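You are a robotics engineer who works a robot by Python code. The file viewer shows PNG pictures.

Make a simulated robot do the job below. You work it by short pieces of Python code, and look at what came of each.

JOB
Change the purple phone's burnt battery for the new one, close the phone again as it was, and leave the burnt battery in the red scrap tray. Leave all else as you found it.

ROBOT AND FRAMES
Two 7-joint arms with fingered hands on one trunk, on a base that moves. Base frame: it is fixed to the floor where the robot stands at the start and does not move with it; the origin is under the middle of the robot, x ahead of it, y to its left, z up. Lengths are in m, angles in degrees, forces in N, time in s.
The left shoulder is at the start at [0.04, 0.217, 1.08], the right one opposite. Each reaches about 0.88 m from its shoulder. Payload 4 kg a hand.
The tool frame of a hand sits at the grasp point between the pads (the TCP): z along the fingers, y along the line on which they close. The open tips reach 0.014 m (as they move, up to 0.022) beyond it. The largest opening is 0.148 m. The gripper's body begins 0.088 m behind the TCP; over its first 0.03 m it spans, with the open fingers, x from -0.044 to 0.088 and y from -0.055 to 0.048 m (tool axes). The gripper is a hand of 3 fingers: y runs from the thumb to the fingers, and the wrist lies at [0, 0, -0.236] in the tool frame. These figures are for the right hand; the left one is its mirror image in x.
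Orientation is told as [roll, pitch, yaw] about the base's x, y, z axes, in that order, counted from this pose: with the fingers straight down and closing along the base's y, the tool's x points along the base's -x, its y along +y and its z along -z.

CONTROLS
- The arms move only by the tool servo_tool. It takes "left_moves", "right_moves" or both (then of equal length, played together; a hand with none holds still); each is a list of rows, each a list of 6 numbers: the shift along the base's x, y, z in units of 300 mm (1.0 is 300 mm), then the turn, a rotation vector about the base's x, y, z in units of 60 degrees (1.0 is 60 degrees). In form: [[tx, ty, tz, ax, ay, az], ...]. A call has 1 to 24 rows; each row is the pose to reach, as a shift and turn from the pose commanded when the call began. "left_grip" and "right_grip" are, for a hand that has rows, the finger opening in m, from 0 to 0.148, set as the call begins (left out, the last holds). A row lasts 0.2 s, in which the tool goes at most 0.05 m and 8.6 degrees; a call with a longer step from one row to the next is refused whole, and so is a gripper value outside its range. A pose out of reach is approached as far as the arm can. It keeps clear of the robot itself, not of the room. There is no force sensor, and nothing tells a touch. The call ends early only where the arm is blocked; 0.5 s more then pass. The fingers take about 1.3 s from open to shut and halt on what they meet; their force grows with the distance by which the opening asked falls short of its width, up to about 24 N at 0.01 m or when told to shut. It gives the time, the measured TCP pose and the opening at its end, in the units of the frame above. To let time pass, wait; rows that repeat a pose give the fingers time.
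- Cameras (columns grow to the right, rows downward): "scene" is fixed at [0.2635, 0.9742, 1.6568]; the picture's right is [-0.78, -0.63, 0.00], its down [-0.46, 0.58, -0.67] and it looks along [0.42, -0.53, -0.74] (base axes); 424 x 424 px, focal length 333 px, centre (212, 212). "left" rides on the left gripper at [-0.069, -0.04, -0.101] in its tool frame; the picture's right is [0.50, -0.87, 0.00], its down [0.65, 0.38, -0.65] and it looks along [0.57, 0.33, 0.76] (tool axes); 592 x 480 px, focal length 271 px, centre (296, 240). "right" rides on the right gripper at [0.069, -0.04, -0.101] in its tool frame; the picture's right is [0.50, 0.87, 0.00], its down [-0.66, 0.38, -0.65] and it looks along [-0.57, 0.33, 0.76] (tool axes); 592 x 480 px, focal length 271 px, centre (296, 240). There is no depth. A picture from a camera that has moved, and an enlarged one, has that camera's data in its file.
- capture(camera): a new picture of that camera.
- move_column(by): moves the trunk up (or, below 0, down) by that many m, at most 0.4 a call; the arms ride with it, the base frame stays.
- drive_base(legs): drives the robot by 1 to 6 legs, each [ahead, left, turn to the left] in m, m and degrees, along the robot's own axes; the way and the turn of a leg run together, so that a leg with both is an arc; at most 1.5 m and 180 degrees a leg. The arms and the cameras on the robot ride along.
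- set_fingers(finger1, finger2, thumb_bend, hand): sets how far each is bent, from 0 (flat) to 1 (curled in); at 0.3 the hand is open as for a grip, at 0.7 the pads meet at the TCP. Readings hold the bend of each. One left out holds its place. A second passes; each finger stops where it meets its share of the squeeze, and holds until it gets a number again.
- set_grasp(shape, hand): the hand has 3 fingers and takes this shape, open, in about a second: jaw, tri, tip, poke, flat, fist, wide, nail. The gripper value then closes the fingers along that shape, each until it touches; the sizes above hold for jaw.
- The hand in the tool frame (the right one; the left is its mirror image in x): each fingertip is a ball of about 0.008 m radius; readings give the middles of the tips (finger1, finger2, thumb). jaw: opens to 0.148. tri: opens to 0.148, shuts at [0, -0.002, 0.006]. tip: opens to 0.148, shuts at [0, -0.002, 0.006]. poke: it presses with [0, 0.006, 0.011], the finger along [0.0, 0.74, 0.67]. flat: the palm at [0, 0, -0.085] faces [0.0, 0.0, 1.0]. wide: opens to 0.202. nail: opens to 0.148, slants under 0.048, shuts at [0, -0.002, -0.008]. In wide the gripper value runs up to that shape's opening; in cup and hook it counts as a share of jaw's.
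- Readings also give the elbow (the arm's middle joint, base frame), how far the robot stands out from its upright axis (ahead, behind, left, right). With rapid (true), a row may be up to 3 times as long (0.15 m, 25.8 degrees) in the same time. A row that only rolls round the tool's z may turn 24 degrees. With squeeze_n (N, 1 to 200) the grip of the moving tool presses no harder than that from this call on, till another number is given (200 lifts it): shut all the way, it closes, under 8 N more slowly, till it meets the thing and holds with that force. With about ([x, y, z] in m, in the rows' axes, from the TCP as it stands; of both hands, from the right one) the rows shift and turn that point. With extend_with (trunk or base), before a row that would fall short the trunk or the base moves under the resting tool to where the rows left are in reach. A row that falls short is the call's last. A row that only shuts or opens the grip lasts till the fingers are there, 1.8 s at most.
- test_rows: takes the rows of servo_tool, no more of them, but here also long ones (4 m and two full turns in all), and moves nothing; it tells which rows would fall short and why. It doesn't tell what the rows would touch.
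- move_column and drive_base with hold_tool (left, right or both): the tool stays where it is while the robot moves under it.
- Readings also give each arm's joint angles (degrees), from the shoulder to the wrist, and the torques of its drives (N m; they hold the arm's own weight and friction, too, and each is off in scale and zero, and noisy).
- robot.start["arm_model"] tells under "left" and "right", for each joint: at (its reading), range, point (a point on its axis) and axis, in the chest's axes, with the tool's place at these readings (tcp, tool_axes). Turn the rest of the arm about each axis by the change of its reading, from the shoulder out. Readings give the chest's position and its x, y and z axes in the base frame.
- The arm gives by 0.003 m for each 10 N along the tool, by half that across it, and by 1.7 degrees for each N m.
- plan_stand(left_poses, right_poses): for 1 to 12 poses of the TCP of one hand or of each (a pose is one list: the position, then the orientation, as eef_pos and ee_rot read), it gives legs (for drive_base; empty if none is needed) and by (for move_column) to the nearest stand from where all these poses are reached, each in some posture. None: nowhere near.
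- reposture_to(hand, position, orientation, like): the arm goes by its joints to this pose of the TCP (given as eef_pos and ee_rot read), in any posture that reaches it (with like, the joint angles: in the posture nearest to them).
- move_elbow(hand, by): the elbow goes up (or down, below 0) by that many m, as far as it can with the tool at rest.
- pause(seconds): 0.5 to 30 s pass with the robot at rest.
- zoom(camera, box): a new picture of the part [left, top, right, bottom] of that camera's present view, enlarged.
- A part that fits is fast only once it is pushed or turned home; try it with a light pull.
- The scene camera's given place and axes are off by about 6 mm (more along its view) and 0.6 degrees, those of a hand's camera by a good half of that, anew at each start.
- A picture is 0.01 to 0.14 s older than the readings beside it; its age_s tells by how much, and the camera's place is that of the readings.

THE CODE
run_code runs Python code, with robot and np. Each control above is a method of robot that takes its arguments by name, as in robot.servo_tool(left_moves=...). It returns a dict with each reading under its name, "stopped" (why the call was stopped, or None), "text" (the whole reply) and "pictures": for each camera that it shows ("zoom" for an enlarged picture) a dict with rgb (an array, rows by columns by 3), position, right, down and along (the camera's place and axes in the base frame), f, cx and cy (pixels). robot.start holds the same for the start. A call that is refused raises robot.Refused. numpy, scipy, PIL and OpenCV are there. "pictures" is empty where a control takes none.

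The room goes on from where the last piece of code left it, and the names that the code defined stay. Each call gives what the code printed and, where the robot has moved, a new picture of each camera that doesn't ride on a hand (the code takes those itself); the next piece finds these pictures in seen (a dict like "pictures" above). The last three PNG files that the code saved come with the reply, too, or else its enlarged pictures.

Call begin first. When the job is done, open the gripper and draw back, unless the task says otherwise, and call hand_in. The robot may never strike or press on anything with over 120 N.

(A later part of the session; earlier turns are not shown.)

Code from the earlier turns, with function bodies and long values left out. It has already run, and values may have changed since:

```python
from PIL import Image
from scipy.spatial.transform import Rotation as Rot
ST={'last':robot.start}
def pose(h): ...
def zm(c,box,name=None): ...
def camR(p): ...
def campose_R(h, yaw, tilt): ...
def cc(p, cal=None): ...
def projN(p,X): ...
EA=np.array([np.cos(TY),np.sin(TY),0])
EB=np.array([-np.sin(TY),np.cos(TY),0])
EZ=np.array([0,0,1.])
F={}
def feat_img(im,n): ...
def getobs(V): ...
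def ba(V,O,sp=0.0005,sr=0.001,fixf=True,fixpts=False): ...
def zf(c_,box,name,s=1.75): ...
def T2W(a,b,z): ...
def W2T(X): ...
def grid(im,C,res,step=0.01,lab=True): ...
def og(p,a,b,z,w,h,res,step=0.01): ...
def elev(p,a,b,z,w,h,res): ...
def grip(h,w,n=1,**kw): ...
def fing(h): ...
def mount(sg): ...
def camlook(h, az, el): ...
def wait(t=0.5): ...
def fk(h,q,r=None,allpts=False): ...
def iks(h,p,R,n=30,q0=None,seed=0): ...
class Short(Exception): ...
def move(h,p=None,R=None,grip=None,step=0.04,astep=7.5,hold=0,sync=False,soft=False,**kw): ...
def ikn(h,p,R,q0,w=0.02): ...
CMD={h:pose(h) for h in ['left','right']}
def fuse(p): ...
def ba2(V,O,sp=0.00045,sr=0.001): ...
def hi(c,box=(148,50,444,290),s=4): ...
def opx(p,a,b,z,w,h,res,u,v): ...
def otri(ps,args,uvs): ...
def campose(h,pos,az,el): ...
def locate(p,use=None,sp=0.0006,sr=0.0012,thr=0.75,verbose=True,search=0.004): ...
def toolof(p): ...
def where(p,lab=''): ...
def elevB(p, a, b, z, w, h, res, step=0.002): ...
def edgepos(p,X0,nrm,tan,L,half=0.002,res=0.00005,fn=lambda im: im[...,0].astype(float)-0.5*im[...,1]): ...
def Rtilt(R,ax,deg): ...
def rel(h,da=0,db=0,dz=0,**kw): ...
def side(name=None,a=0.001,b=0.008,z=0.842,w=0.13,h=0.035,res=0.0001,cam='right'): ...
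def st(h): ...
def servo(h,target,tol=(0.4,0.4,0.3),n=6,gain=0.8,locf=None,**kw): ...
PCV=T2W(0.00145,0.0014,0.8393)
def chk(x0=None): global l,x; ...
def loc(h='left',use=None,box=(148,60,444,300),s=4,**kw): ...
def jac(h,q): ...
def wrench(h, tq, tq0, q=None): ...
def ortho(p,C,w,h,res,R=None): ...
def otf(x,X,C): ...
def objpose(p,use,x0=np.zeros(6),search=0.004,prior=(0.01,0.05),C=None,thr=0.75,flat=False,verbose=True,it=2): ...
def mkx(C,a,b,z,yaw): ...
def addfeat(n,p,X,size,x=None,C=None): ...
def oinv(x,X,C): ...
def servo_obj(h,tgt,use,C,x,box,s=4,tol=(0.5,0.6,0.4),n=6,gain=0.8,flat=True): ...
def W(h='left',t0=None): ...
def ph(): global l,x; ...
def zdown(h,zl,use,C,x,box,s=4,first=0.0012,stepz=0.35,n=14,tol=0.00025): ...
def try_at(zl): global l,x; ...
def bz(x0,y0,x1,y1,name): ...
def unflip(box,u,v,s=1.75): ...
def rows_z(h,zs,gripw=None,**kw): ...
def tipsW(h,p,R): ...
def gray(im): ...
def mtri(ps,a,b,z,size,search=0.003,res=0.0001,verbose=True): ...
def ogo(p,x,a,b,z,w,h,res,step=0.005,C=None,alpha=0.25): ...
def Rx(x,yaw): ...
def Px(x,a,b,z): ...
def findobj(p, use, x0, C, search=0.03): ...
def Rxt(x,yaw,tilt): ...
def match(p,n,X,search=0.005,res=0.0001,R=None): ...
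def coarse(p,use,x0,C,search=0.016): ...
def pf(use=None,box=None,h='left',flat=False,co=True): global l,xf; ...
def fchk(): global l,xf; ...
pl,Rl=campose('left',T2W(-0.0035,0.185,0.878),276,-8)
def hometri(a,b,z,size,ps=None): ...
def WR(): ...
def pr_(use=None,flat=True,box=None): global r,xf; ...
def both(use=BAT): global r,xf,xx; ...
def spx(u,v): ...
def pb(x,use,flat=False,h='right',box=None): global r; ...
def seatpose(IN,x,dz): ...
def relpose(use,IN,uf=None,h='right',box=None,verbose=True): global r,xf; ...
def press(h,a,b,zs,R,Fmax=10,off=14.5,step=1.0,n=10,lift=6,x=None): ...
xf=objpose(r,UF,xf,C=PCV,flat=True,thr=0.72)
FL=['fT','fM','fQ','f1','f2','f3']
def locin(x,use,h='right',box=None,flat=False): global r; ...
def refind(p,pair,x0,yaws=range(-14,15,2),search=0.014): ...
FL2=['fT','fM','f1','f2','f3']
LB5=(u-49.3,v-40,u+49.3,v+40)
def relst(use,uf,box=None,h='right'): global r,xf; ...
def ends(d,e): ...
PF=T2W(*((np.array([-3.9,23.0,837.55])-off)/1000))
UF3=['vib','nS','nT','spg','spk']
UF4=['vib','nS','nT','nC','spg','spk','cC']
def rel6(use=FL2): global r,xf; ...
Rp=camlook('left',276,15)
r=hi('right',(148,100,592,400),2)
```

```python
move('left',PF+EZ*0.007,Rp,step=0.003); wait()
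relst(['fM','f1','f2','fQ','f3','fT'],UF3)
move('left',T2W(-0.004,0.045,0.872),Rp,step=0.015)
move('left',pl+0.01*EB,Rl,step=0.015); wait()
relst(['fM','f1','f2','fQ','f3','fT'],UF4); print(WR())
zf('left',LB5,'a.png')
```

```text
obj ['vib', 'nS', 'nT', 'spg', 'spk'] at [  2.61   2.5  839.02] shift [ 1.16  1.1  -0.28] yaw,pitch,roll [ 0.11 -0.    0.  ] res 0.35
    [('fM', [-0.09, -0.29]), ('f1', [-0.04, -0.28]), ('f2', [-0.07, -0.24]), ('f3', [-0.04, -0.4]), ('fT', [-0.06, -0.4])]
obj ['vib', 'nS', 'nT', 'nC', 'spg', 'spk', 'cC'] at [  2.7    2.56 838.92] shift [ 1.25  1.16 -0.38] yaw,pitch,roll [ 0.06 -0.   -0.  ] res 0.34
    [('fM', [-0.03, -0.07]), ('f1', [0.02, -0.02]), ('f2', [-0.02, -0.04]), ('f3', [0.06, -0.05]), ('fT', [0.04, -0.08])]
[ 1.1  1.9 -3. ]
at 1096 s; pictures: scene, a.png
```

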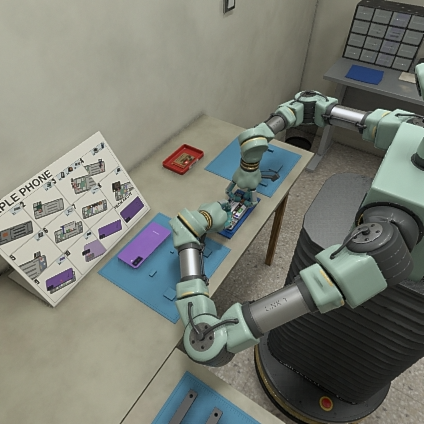

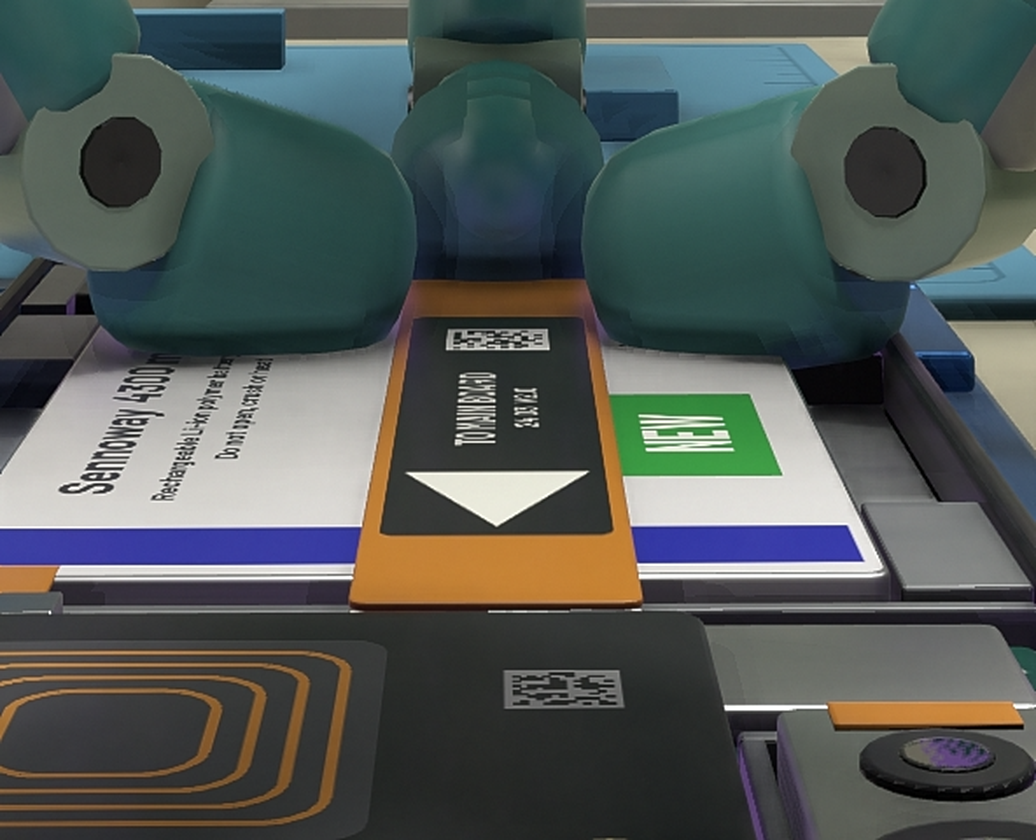

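```python
wait(); TQR=list(ST['last']['right_joint torques'])
def liftchk():
    l=hi('left',LB5,4)
    return l
z0=zm('left',LB5)['rgb']
for i in range(4):
    rel('right',0,0,1.0,step=0.002); wait()
    print(np.round(W2T(CMD['right'][0])*1000,1),np.round(W2T(pose('right')[0])*1000,1),WR())
    relst(['fM','f1','f2','f3','fT'],UF4)
    r_=r; 
    uv,s=match(r,'SR',F['SR']) if 'SR' in F else (None,0)
    print('SR',uv,s)
zf('left',LB5,'a.png')
```

```text
[ -2.  -51.4 835.8] [ -2.2 -50.4 835. ] [-0.8  0.8  0.9]
obj ['vib', 'nS', 'nT', 'nC', 'spg', 'spk', 'cC'] at [  2.65   2.58 838.99] shift [ 1.2   1.18 -0.31] yaw,pitch,roll [ 0.11 -0.   -0.  ] res 0.43
    [('fM', [-0.03, 0.02]), ('f1', [-0.01, 0.05]), ('f2', [0.0, 0.06]), ('f3', [-0.03, -0.03]), ('fT', [-0.03, -0.01])]
SR [196.4952 367.1226] 0.5508505
[ -2.  -51.4 836.8] [ -2.2 -52.2 836.4] [0.8 0.5 2.6]
obj ['vib', 'nS', 'nT', 'nC', 'spg', 'cC'] at [  2.21   1.82 839.47] shift [0.76 0.42 0.17] yaw,pitch,roll [ 0.12 -0.   -0.  ] res 0.42
    [('fM', [0.45, 0.71]), ('f1', [0.46, 0.74]), ('f2', [0.53, 0.77]), ('f3', [0.32, 0.54]), ('fT', [0.35, 0.65])]
SR [193.9498 361.6783] 0.62333214
[ -2.  -51.4 837.8] [ -3.  -51.3 837. ] [-0.3 -0.1  3.9]
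obj ['vib', 'nS', 'nT', 'nC', 'spg', 'cC'] at [  1.24   1.87 839.19] shift [-0.21  0.47 -0.11] yaw,pitch,roll [ 0.17 -0.   -0.  ] res 0.91
    [('fM', [1.64, 1.93]), ('f1', [1.68, 2.03]), ('f2', [1.7, 1.93]), ('f3', [1.64, 2.13]), ('fT', [1.65, 2.12])]
SR [191.8889 354.3957] 0.64708567
[ -2.  -51.4 838.8] [ -2.4 -50.1 838.6] [1.5 0.8 3.4]
obj ['vib', 'nS', 'nT', 'nC', 'spg', 'cC'] at [  1.73   1.86 839.12] shift [ 0.28  0.46 -0.18] yaw,pitch,roll [ 0.13 -0.   -0.  ] res 0.58
    [('fM', [3.23, 3.92]), ('f2', [3.32, 3.79])]
SR [192.9157 341.6617] 0.6770695
at 1101 s; pictures: scene, a.png
```

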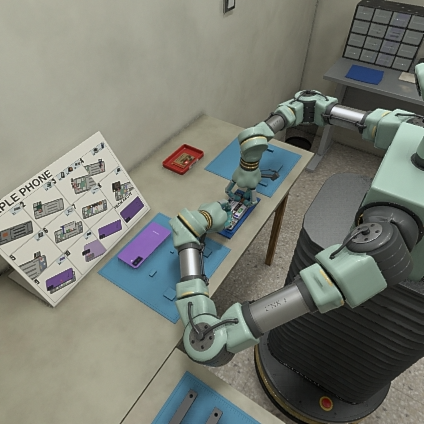

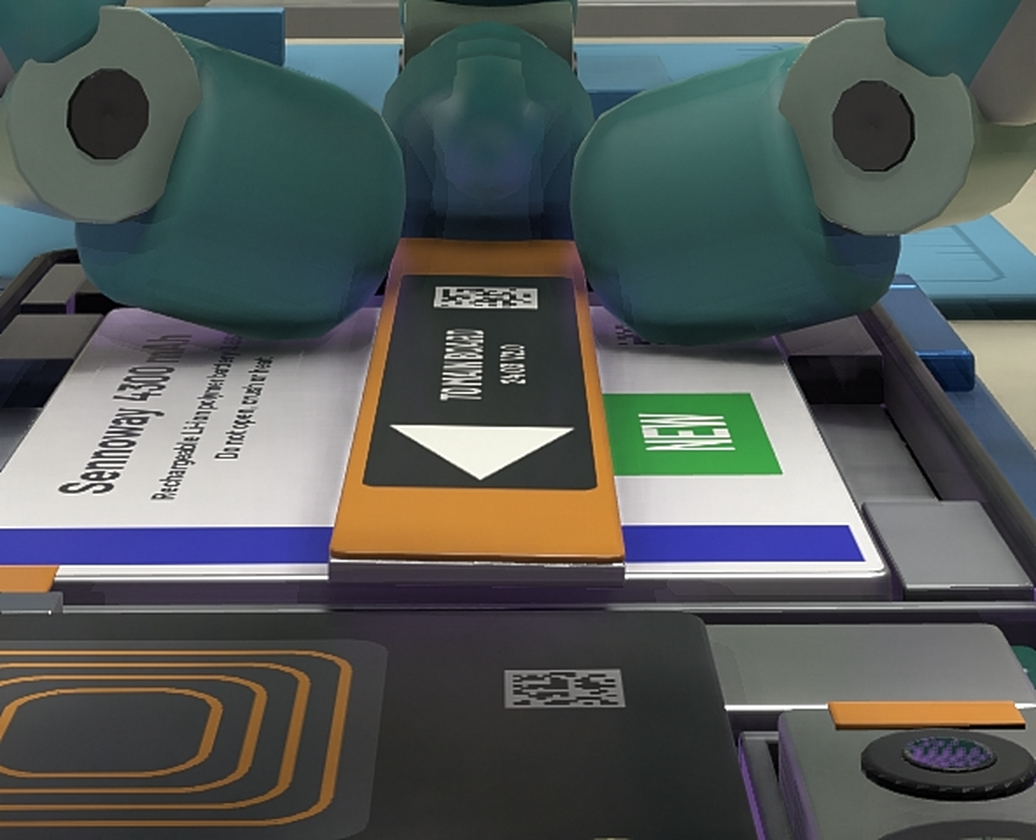

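```python
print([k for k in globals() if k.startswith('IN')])
rel('right',0,0,4,step=0.002); wait()
xs=pb(xf+np.array([0,0,0.0075,0,0,0]),FL2)
INF3=(oinv(xs,toolof(r)[0],PCV),Rot.from_rotvec(xs[3:]).inv().as_matrix()@toolof(r)[1])
d,e=relpose(FL2,INF3,UF4)
rel('right',0,0,12,step=0.004); wait()
zf('left',LB5,'a.png')
```

```text
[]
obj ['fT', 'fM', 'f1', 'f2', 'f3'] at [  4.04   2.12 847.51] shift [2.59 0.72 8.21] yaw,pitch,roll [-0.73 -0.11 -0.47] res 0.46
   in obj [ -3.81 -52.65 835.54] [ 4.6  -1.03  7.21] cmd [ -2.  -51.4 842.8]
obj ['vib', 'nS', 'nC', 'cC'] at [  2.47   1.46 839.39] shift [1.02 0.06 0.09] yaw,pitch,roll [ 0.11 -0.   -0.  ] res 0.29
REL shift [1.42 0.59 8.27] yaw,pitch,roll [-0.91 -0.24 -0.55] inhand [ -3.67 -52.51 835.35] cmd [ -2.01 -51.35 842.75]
at 1104 s; pictures: scene, a.png
```

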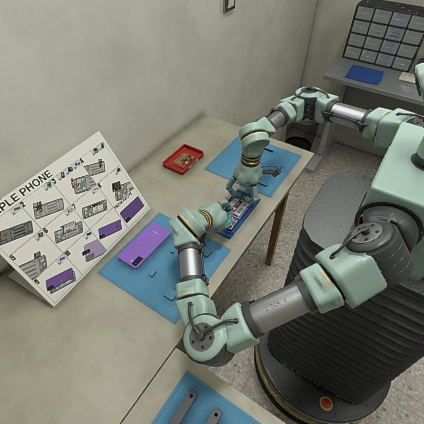

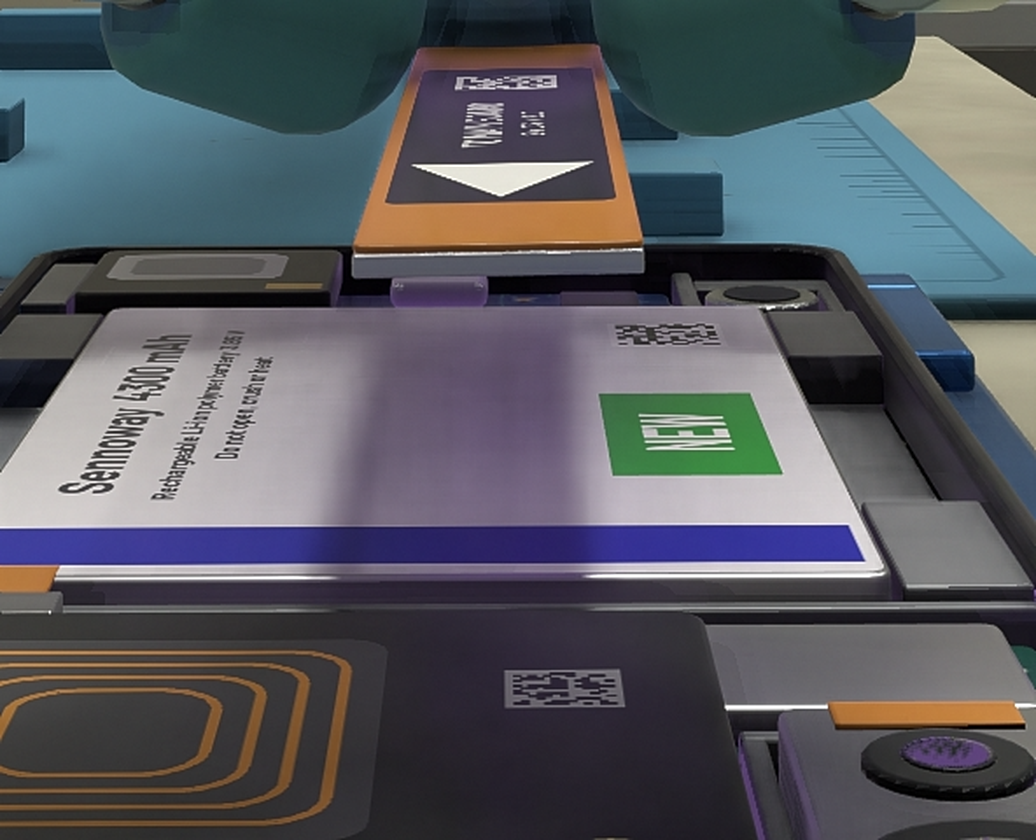

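```python
Rz_=lambda d: Rot.from_euler('z',d,degrees=True).as_matrix()
move('right',CMD['right'][0]+(-0.7*EA-0.4*EB-14*EZ)/1000,Rz_(0.85)@CMD['right'][1],step=0.004); wait()
TQR=list(ST['last']['right_joint torques'])
for k in range(3):
    d,e=relpose(FL2,INF3,UF4,verbose=False)
    if abs(d[0])<0.35 and abs(d[1])<0.35 and abs(e[0])<0.3 and d[2]<4: break
    move('right',CMD['right'][0]-(0.7*d[0]*EA+0.7*d[1]*EB+max(0,d[2]-3.2)*EZ)/1000,Rz_(-0.7*e[0])@CMD['right'][1],step=0.003); wait()
d,e=relpose(FL2,INF3,UF4,verbose=False)
zf('left',LB5,'a.png')
```

```text
REL shift [-1.57 -0.89  4.68] yaw,pitch,roll [ 0.37 -0.06 -1.  ] inhand [ -3.66 -52.64 835.37] cmd [ -2.71 -51.75 840.75]
REL shift [-1.48 -0.6   4.17] yaw,pitch,roll [ 1.06 -0.06 -0.28] inhand [ -3.29 -52.15 835.18] cmd [ -1.61 -51.13 839.27]
REL shift [ 1.05 -0.63  3.19] yaw,pitch,roll [-0.01  0.04  0.21] inhand [ -3.21 -52.11 835.15] cmd [ -0.58 -50.71 838.29]
REL shift [0.81 0.67 2.04] yaw,pitch,roll [-0.01 -0.01 -0.73] inhand [ -3.4  -52.31 835.27] cmd [ -1.31 -50.27 838.29]
at 1109 s; pictures: scene, a.png
```

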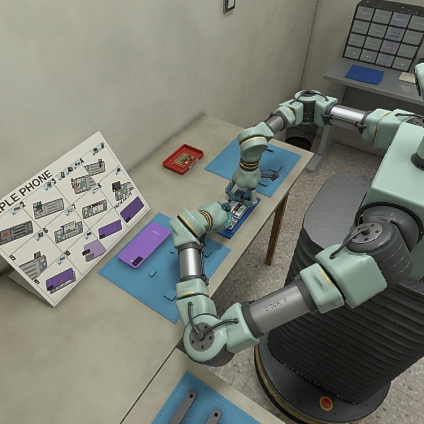

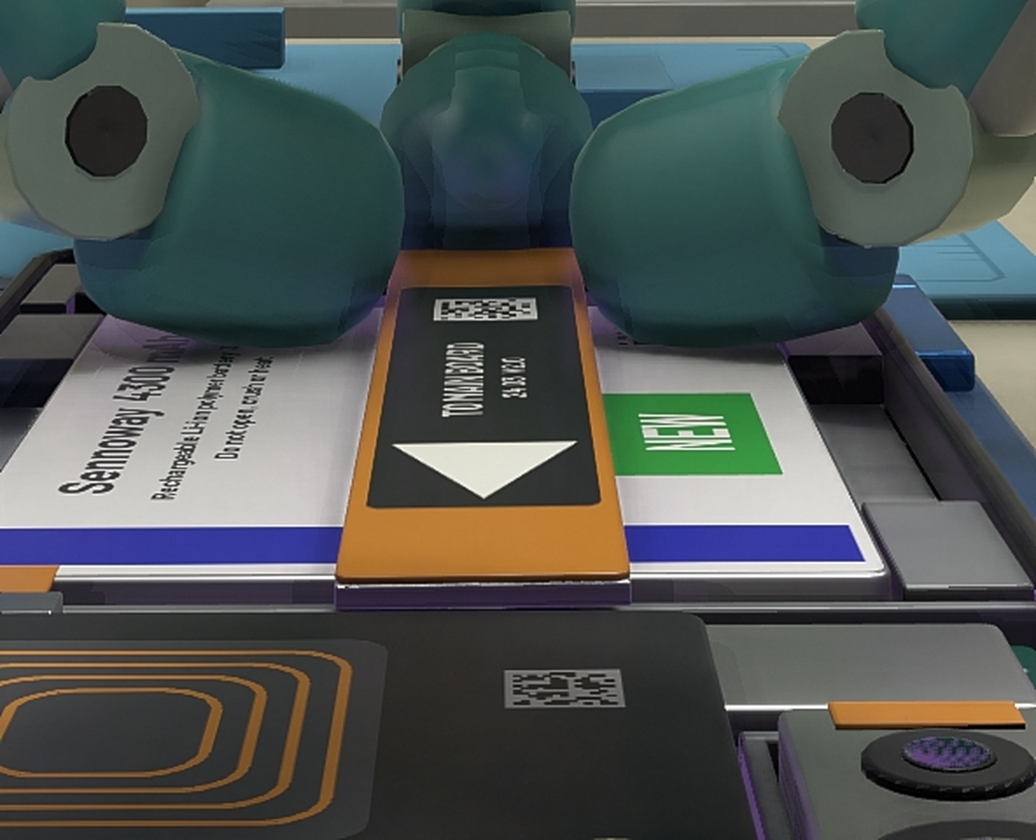

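```python
rel('right',-0.4,-0.3,-0.5); wait()
for k in range(7):
    d,e=relpose(FL2,INF3,UF4,verbose=False); print('   ',WR())
    if CMD['right'][0][2]<0.8352: break
    rel('right',-0.35*d[0] if abs(d[0])>0.3 else 0,-0.35*d[1] if abs(d[1])>0.3 else 0,-0.6); wait()
relst(FL2,UF4)
zf('left',LB5,'a.png')
```

```text
REL shift [0.1  0.43 1.74] yaw,pitch,roll [ 0.    0.01 -0.73] inhand [ -3.42 -52.32 835.29] cmd [ -1.71 -50.57 837.79]
    [-2.4 -1.3 -1.6]
REL shift [0.28 0.61 1.49] yaw,pitch,roll [-0.09  0.01 -0.73] inhand [ -3.42 -52.32 835.29] cmd [ -1.71 -50.72 837.19]
    [-2.   0.4 -0.5]
REL shift [-0.46  0.32  1.18] yaw,pitch,roll [-0.02  0.03 -0.77] inhand [ -3.39 -52.3  835.25] cmd [ -1.71 -50.94 836.59]
    [-1.2 -1.3 -1.1]
REL shift [0.32 0.05 0.81] yaw,pitch,roll [-0.02  0.03 -0.76] inhand [ -3.42 -52.33 835.29] cmd [ -1.55 -51.05 835.99]
    [-1.2  0.1 -1.9]
REL shift [0.02 0.02 0.06] yaw,pitch,roll [-0.14 -0.02 -0.29] inhand [ -3.3  -52.23 835.14] cmd [ -1.67 -51.05 835.39]
    [-1.9 -1.4 -1.2]
REL shift [ 0.01 -0.02  0.07] yaw,pitch,roll [-0.11 -0.02 -0.3 ] inhand [ -3.3  -52.23 835.14] cmd [ -1.67 -51.05 834.79]
    [-2.5  0.8 -0.8]
obj ['vib', 'nS', 'nT', 'nC', 'spg', 'spk', 'cC'] at [  2.03   2.15 839.45] shift [0.58 0.75 0.15] yaw,pitch,roll [ 0.15 -0.   -0.  ] res 0.5
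    [('fT', [0.03, -0.03]), ('fM', [0.07, 0.07]), ('f1', [0.09, 0.09]), ('f2', [0.1, 0.12]), ('f3', [0.02, -0.07])]
at 1115 s; pictures: scene, a.png
```

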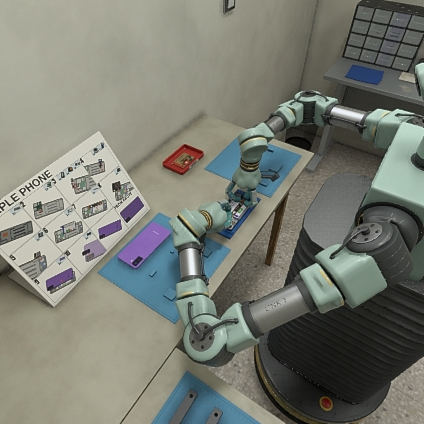

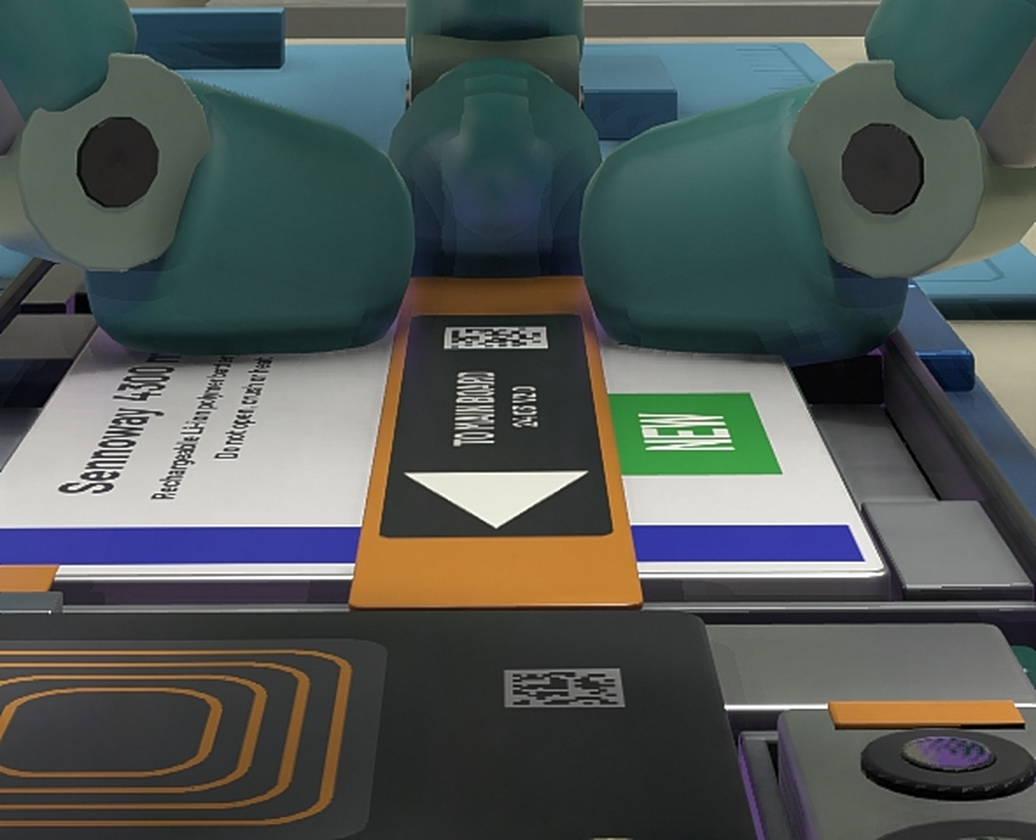

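```python
rel('right',0,0,-1.2); wait(); print(WR())
PF2=PF-0.008*EB+0.0005*EA
move('left',T2W(-0.004,0.045,0.872),Rp,step=0.015)
move('left',PF2+EZ*0.007,Rp,step=0.008); wait()
TQ1=list(ST['last']['left_joint torques'])
move('left',PF2+EZ*0.001,Rp,step=0.002); wait()
for i in range(10):
    rel('left',0,0,-1.0,step=0.002); wait()
    f=W()[0]
    print(np.round(W2T(CMD['left'][0])*1000,1),np.round(W2T(pose('left')[0])*1000,1),f,WR())
    if f[2]<-12: break
relst(['fM','f1','f2'],UF3)
Image.fromarray(r['rgb']).save('a.png')
move('left',PF2+EZ*0.007,Rp,step=0.003); wait()
move('left',T2W(-0.004,0.045,0.872),Rp,step=0.015)
move('left',pl+0.01*EB,Rl,step=0.015); wait()
d,e=relpose(FL2,INF3,UF4,verbose=False); print(WR())
```

```text
[-3.  -0.5 -1.6]
[ -4.2  15.8 852.5] [ -5.7  14.5 854. ] [ 0.5 -0.1 -3.3] [-1.1 -0.8 -2.9]
[ -4.2  15.8 851.5] [ -4.4  16.1 852.3] [ 0.7  0.1 -6.9] [-0.8  0.1 -3.7]
[ -4.2  15.8 850.5] [ -4.2  16.1 852.2] [ 1.2 -0.3 -7.4] [-2.7  0.2 -3.1]
[ -4.2  15.8 849.5] [ -4.2  16.  852.1] [-0.2 -0.4 -9. ] [-3.   0.3 -2.8]
[ -4.2  15.8 848.5] [ -4.1  16.  851.9] [  0.   -0.9 -11. ] [-3.9 -1.  -3.4]
[ -4.2  15.8 847.5] [ -4.3  16.  851.9] [ -1.5  -1.7 -11.2] [-2.1  0.1 -3. ]
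[ -4.2  15.8 846.5] [ -4.3  16.  851.9] [ -1.3  -1.7 -12.7] [-1.4  0.1 -3. ]
obj ['vib', 'nS', 'nT', 'spg', 'spk'] at [  1.95   2.07 839.49] shift [0.5  0.67 0.19] yaw,pitch,roll [ 0.15 -0.    0.  ] res 0.37
    [('fM', [0.0, -0.02]), ('f1', [0.02, -0.01]), ('f2', [0.03, 0.03])]
REL shift [ 0.03  0.02 -0.02] yaw,pitch,roll [-0.08  0.05 -0.2 ] inhand [ -3.3  -52.38 835.02] cmd [ -1.67 -51.05 833.59]
[-1.6 -0.1 -3.2]
at 1132 s; pictures: scene, a.png
```

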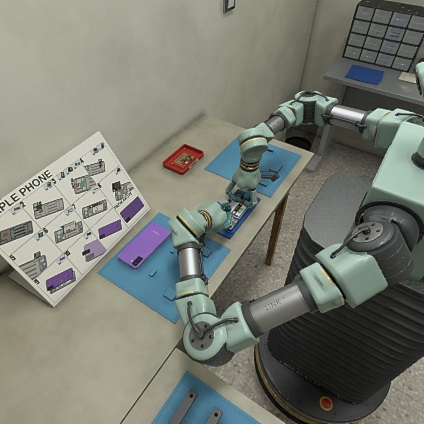

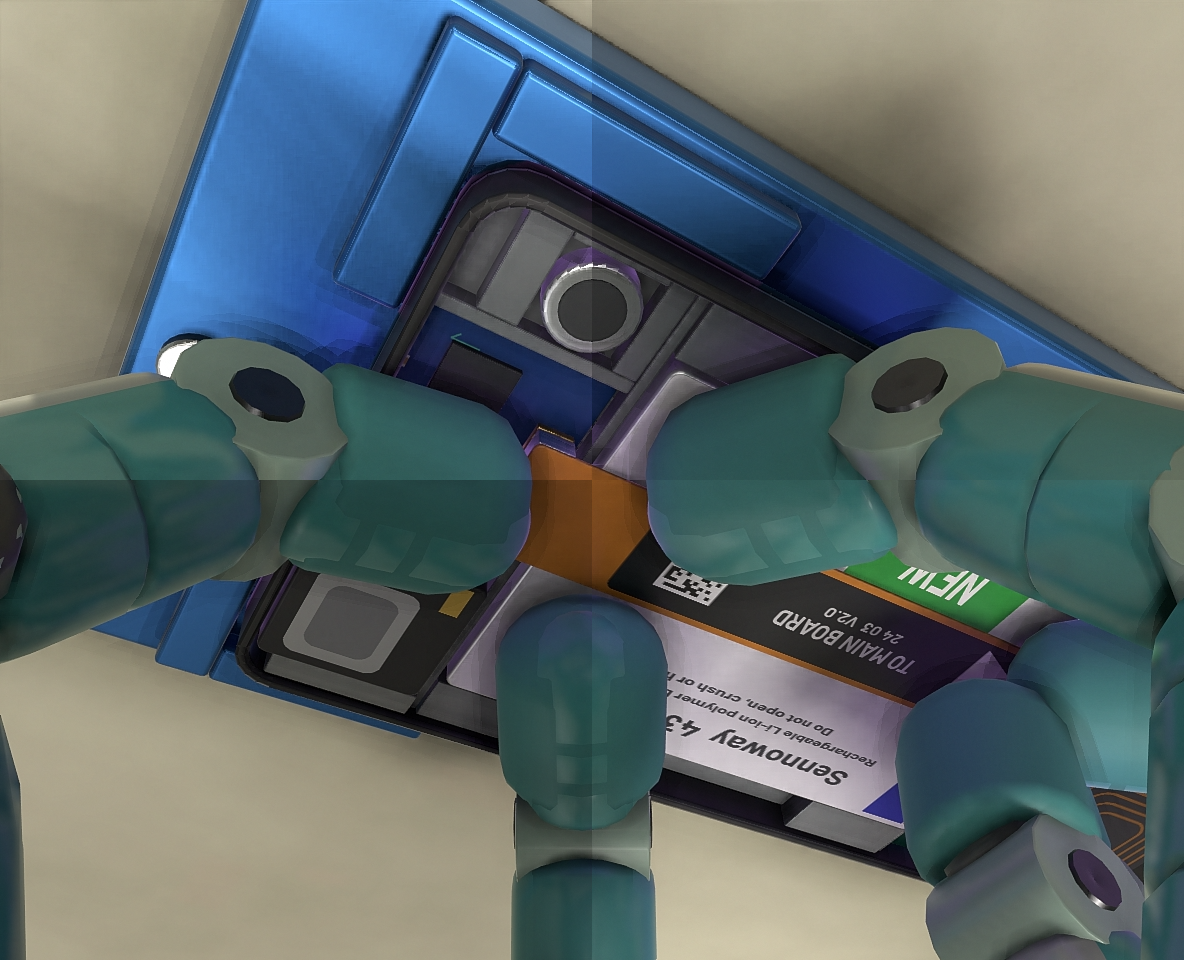

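```python
import cv2
def gz(): return cv2.cvtColor(np.ascontiguousarray(zm('left',LB5)['rgb'][::-1,::-1]),cv2.COLOR_RGB2GRAY).astype(np.float32)
g0=gz()
PT={'flexQR':(495,337,55,14),'tri':(495,498,100,32),'NEW':(700,432,60,35),'batTxt':(130,440,60,50),'coilQR':(565,688,65,25),'block':(945,365,28,28)}
def shifts(g0,g1,PT=PT,s=1.75,m=14):
    o={}
    for k,(u,v,w,h) in PT.items():
        u,v,w,h=[int(round(x/s)) for x in (u,v,w,h)]
        T=g0[v-h:v+h,u-w:u+w]; y0=max(0,v-h-m); x0=max(0,u-w-m); S=g1[y0:v+h+m,x0:u+w+m]
        c=cv2.matchTemplate(S,T,cv2.TM_CCOEFF_NORMED); j,i=np.unravel_index(c.argmax(),c.shape)
        def sub(a,b,c_): 
            d=a-2*b+c_; return 0 if d==0 else 0.5*(a-c_)/d
        dy=sub(c[j-1,i],c[j,i],c[j+1,i]) if 0<j<c.shape[0]-1 else 0
        dx=sub(c[j,i-1],c[j,i],c[j,i+1]) if 0<i<c.shape[1]-1 else 0
        o[k]=(round(float(x0+i+dx-(u-w)),1),round(float(y0+j+dy-(v-h)),1))
    return o
for i in range(9):
    rel('right',0,0,0.8 if i<2 else 0.45,step=0.002); wait()
    sh=shifts(g0,gz())
    print(np.round(W2T(CMD['right'][0])[2]*1000,2),WR(),sh)
    if sh['flexQR'][1]<-3.5: break
zf('left',LB5,'a.png')
```

```text
834.39 [-1.5  0.1 -3. ] {'flexQR': (-0.5, -0.3), 'tri': (-0.4, -0.2), 'NEW': (-0.3, -0.2), 'batTxt': (-0.7, -0.2), 'coilQR': (-0.4, -0.1), 'block': (-0.1, 0.0)}
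835.19 [-1.7  0.1  0.1] {'flexQR': (-0.8, -5.9), 'tri': (1.8, -3.6), 'NEW': (-0.2, -0.8), 'batTxt': (-0.0, -0.8), 'coilQR': (-0.1, -0.9), 'block': (-0.1, -0.1)}
at 1134 s; pictures: scene, a.png
```

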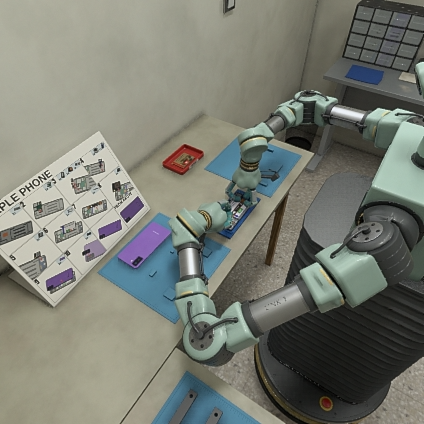

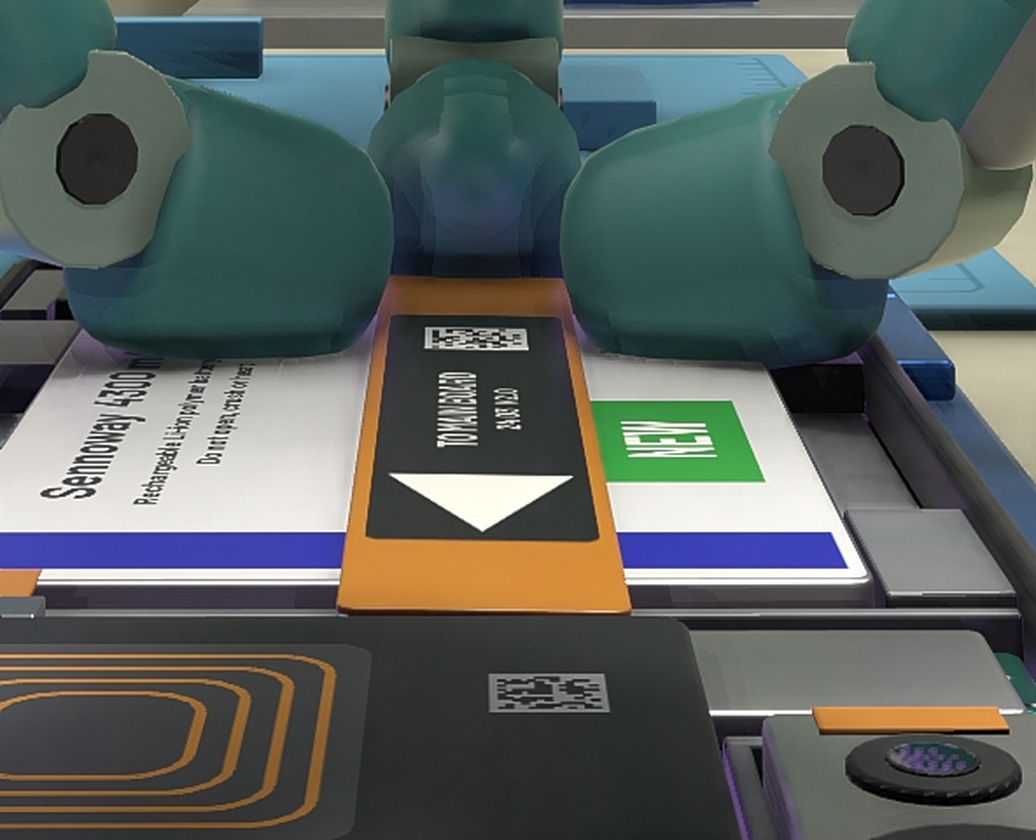

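```python
rel('right',0,0,-1.0); wait(); d,e=relpose(FL2,INF3,UF4,verbose=False)
rel('right',0,0,-1.0); wait(); d,e=relpose(FL2,INF3,UF4,verbose=False); print(WR())
PF3=PF+0.0055*EB+0.0007*EA
move('left',T2W(-0.004,0.045,0.872),Rp,step=0.015)
move('left',PF3+EZ*0.007,Rp,step=0.008); wait()
TQ1=list(ST['last']['left_joint torques'])
move('left',PF3+EZ*0.001,Rp,step=0.002); wait()
for i in range(12):
    rel('left',0,0,-1.0,step=0.002); wait()
    f=W()[0]
    print(np.round(W2T(CMD['left'][0])*1000,1),np.round(W2T(pose('left')[0])*1000,1),f,WR())
    if f[2]<-15: break
for i in range(4):
    rel('right',0,0,-1.0); wait(); print(np.round(W2T(CMD['right'][0])*1000,1),W()[0],WR())
    if WR()[2]<-9: break
relst(['fM','f1','f2'],UF3)
Image.fromarray(r['rgb']).save('a.png')
```

```text
REL shift [0.28 0.29 0.08] yaw,pitch,roll [ 0.03  0.02 -0.14] inhand [ -3.25 -52.03 834.91] cmd [ -1.67 -51.05 834.19]
REL shift [ 0.3   0.38 -0.04] yaw,pitch,roll [-0.05 -0.04 -0.11] inhand [ -3.41 -52.23 834.96] cmd [ -1.67 -51.05 833.19]
[-2.4 -1.2 -3.5]
[ -4.   29.3 852.5] [ -4.3  28.3 853.8] [ 0.4  0.  -2.9] [-2.1 -1.2 -4.2]
[ -4.   29.3 851.5] [ -4.1  28.3 853.6] [ 0.7 -0.1 -5. ] [-1.6  0.7 -4.1]
[ -4.   29.3 850.5] [ -4.1  28.5 853.6] [-0.6  2.1 -5. ] [-2.9 -1.4 -3.9]
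[ -4.   29.3 849.5] [ -4.4  29.1 853.6] [ 0.8 -0.4 -8.8] [-4.3 -0.2 -3.9]
[ -4.   29.3 848.5] [ -4.2  29.2 853.4] [  2.2  -1.2 -10.9] [-4.7 -0.7 -5. ]
[ -4.   29.3 847.5] [ -4.1  29.2 853.3] [  1.5  -0.4 -11. ] [-0.6  0.7 -3.4]
[ -4.   29.3 846.5] [ -4.   29.2 853.2] [ -0.   -1.2 -12.8] [-3.5 -0.5 -3.2]
[ -4.   29.3 845.5] [ -4.   28.7 853.4] [  2.   -0.7 -15. ] [-4.8 -0.7 -3.3]
[ -4.   29.3 844.5] [ -3.6  28.7 853.1] [  2.4  -0.4 -16.8] [-2.2 -1.2 -2.7]
[ -1.7 -51.  832.2] [  2.3  -0.7 -16.8] [-2.7  0.4 -4.5]
[ -1.7 -51.  831.2] [  2.1  -0.8 -16.7] [-2.6  1.4 -7.9]
[ -1.7 -51.  830.2] [  1.9  -0.8 -16.7] [-2.5  0.7 -9.6]
obj ['vib', 'nS', 'nT', 'spg', 'spk'] at [  2.53   2.44 839.7 ] shift [1.08 1.04 0.4 ] yaw,pitch,roll [-0.02 -0.    0.  ] res 0.46
    [('fM', [0.07, 0.23]), ('f1', [0.1, 0.25]), ('f2', [0.1, 0.29])]
at 1152 s; pictures: scene, a.png
```

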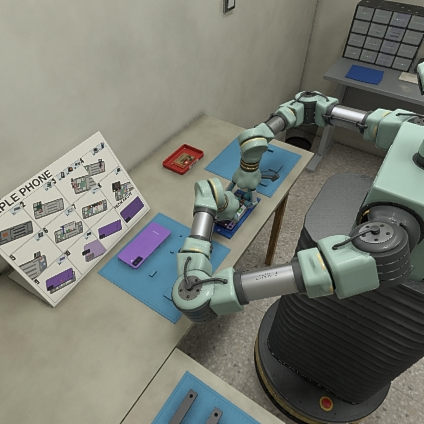

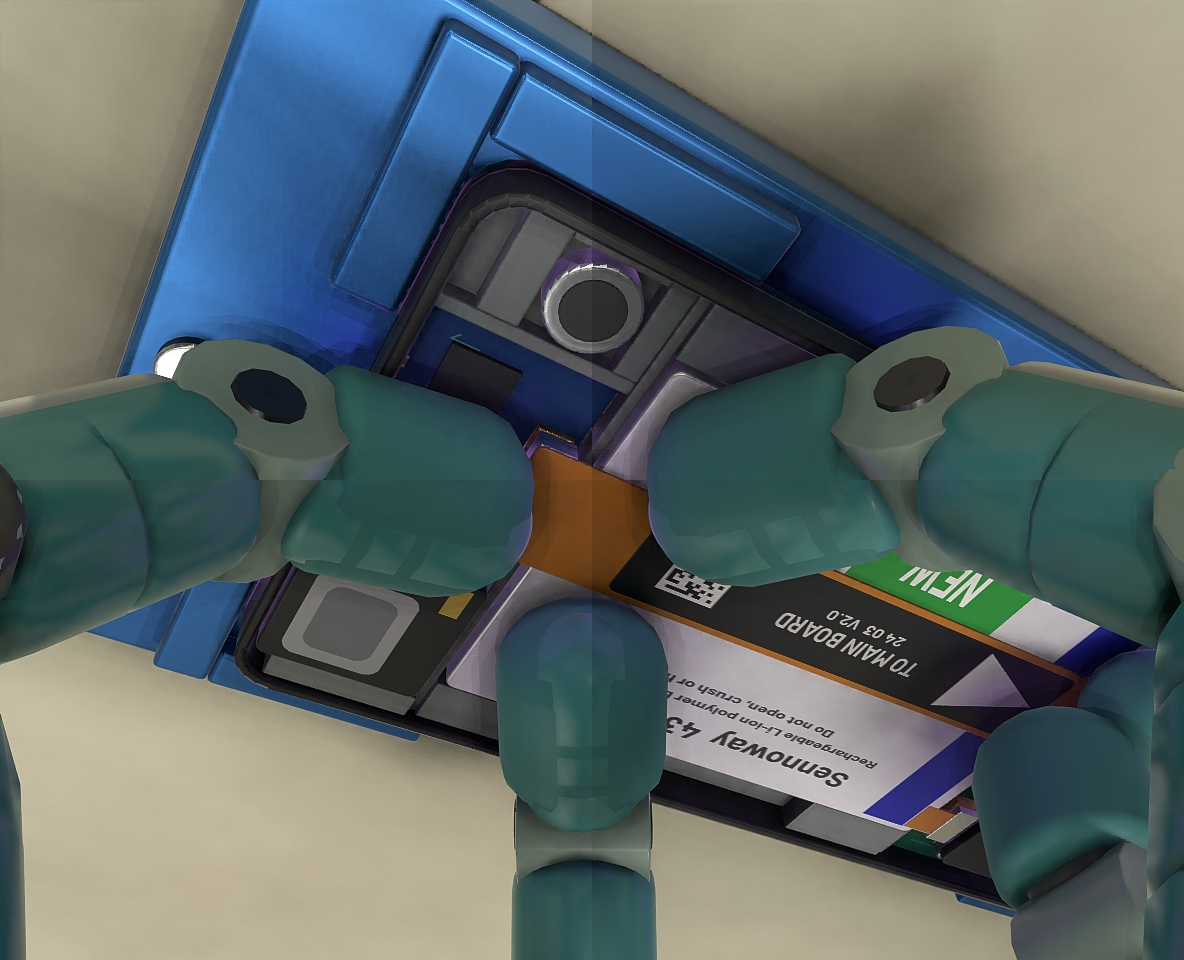

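```python
rel('right',0,0,3.6,step=0.002); wait(); print(WR())
move('left',PF3+EZ*0.007,Rp,step=0.003); wait()
relst(['fM','f1','f2'],UF3)
move('left',T2W(-0.004,0.045,0.872),Rp,step=0.015)
move('left',pl+0.01*EB,Rl,step=0.015); wait()
d,e=relpose(FL2,INF3,UF4,verbose=False); print(WR())
relst(FL2,UF4)
zf('left',LB5,'a.png')
```

```text
[-3.5 -2.6 -1.5]
obj ['vib', 'nS', 'nT', 'spg'] at [  1.48   1.94 839.97] shift [0.03 0.54 0.67] yaw,pitch,roll [-0.01 -0.   -0.  ] res 0.44
    [('fM', [0.36, 0.49]), ('f1', [0.29, 0.51]), ('f2', [0.49, 0.56])]
REL shift [-0.05  0.07  0.42] yaw,pitch,roll [ 0.36  0.18 -0.48] inhand [ -2.82 -52.74 834.58] cmd [ -1.67 -51.05 833.79]
[-1.9 -1.2 -4. ]
obj ['vib', 'nS', 'nT', 'nC', 'spg', 'cC'] at [  1.55   1.9  839.93] shift [0.1  0.5  0.63] yaw,pitch,roll [-0.04 -0.   -0.  ] res 0.38
    [('fT', [0.08, 0.44]), ('fM', [0.38, 0.51]), ('f1', [0.32, 0.55]), ('f2', [0.5, 0.58]), ('f3', [0.03, 0.38])]
at 1158 s; pictures: scene, a.png
```

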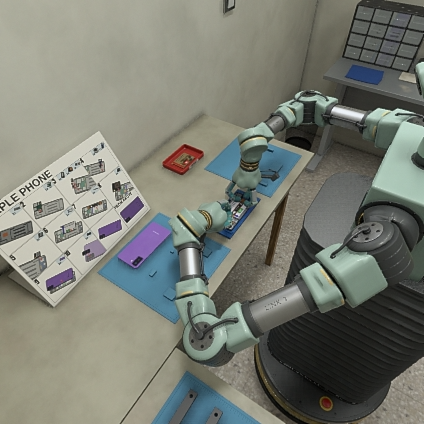

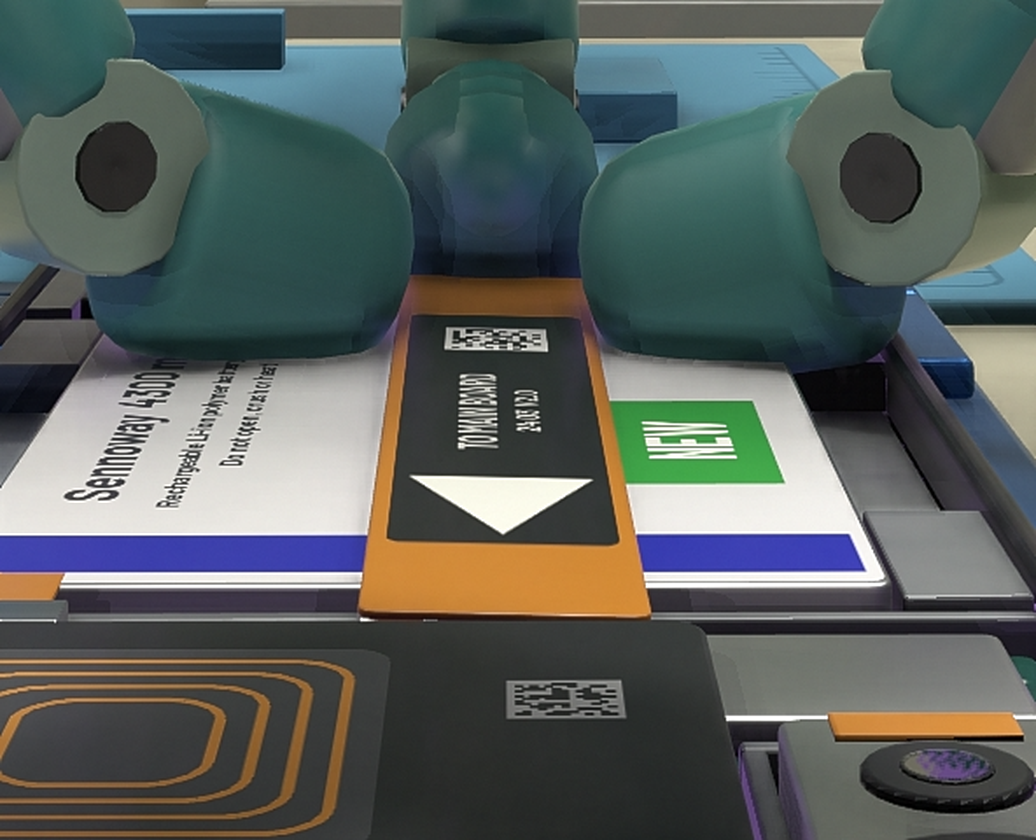

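```python
move('right',CMD['right'][0]+(0.3*EZ+0.3*EA)/1000,Rz_(-0.3)@CMD['right'][1],step=0.002); wait()
d,e=relpose(FL2,INF3,UF4,verbose=False); print(WR())
move('left',T2W(-0.004,0.045,0.872),Rp,step=0.015)
move('left',PF2+EZ*0.007,Rp,step=0.008); wait()
TQ1=list(ST['last']['left_joint torques'])
relst(['fM','f1','f2'],UF3)
move('left',PF2+EZ*0.001,Rp,step=0.002); wait()
for i in range(10):
    rel('left',0,0,-1.0,step=0.002); wait()
    f=W()[0]
    if f[2]<-8.5: break
print(np.round(W2T(CMD['left'][0])*1000,1),np.round(W2T(pose('left')[0])*1000,1),f,WR())
relst(['fM','f1','f2'],UF3)
```

```text
REL shift [ 0.48 -0.01  0.37] yaw,pitch,roll [-0.23 -0.1  -0.48] inhand [ -2.78 -52.51 834.46] cmd [ -1.37 -51.05 834.09]
[-2.4 -0.4 -4.4]
obj ['vib', 'nS', 'nT', 'spg', 'spk'] at [  0.7    2.45 839.99] shift [-0.75  1.05  0.69] yaw,pitch,roll [ 0.12 -0.    0.  ] res 0.33
    [('fM', [0.88, 0.1]), ('f1', [0.96, 0.1]), ('f2', [0.88, 0.16])]
[ -4.2  15.8 848.5] [ -2.7  15.2 853.7] [ -0.1  -1.5 -10.6] [-2.   0.5 -3. ]
obj ['vib', 'nS', 'nT', 'spg', 'spk'] at [  0.75   2.33 839.96] shift [-0.7   0.93  0.66] yaw,pitch,roll [ 0.13 -0.    0.  ] res 0.33
    [('fM', [0.85, -0.13]), ('f1', [0.95, -0.14]), ('f2', [0.83, -0.07])]
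at 1168 s; pictures: scene, 3732_zoom.png, 3733_zoom.png, 3734_zoom.png
```

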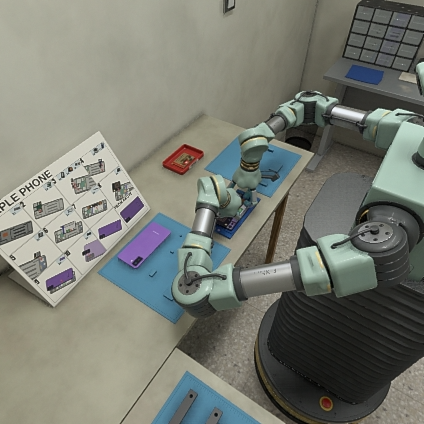

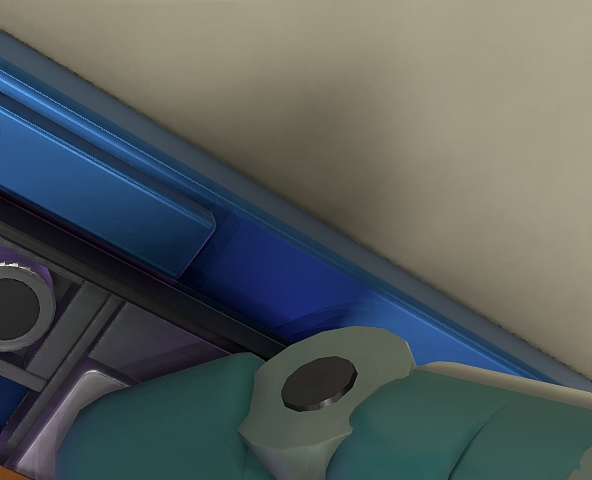

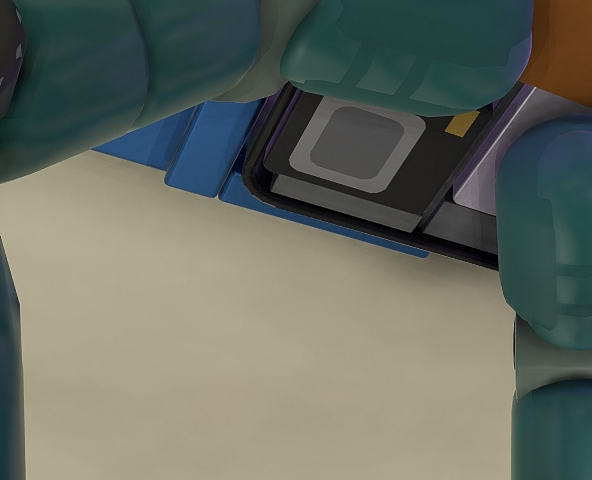

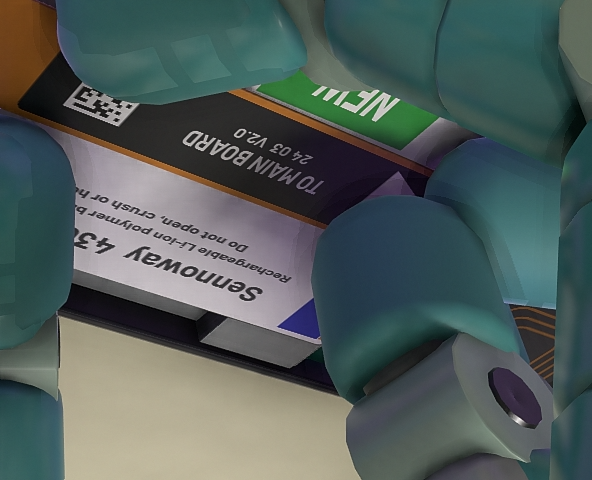

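```python
rel('right',0,0,0.6); 
grip('right',0.024,n=5); wait()
relst(['fM','f1','f2','fQ'],UF3)
rows_z('right',[1,2.5,5,9,14]); wait()
relst(['fM','f1','f2','fQ'],UF3); print(W()[0])
Image.fromarray(r['rgb']).save('a.png')
```

```text
obj ['vib', 'nS', 'nT', 'spg', 'spk'] at [  1.74   1.92 839.54] shift [0.29 0.52 0.24] yaw,pitch,roll [ 0.02 -0.    0.  ] res 0.09
    [('fM', [0.37, -0.42]), ('f1', [0.56, -0.41]), ('f2', [0.29, -0.38]), ('fQ', [-0.08, -0.36])]
obj ['vib', 'nS', 'nT'] at [  1.18   2.39 839.17] shift [-0.27  0.99 -0.13] yaw,pitch,roll [ 0.09 -0.   -0.  ] res 0.06
    [('f1', [0.59, -0.4])]
[ -0.   -1.4 -10.3]
at 1173 s; pictures: scene, a.png
```

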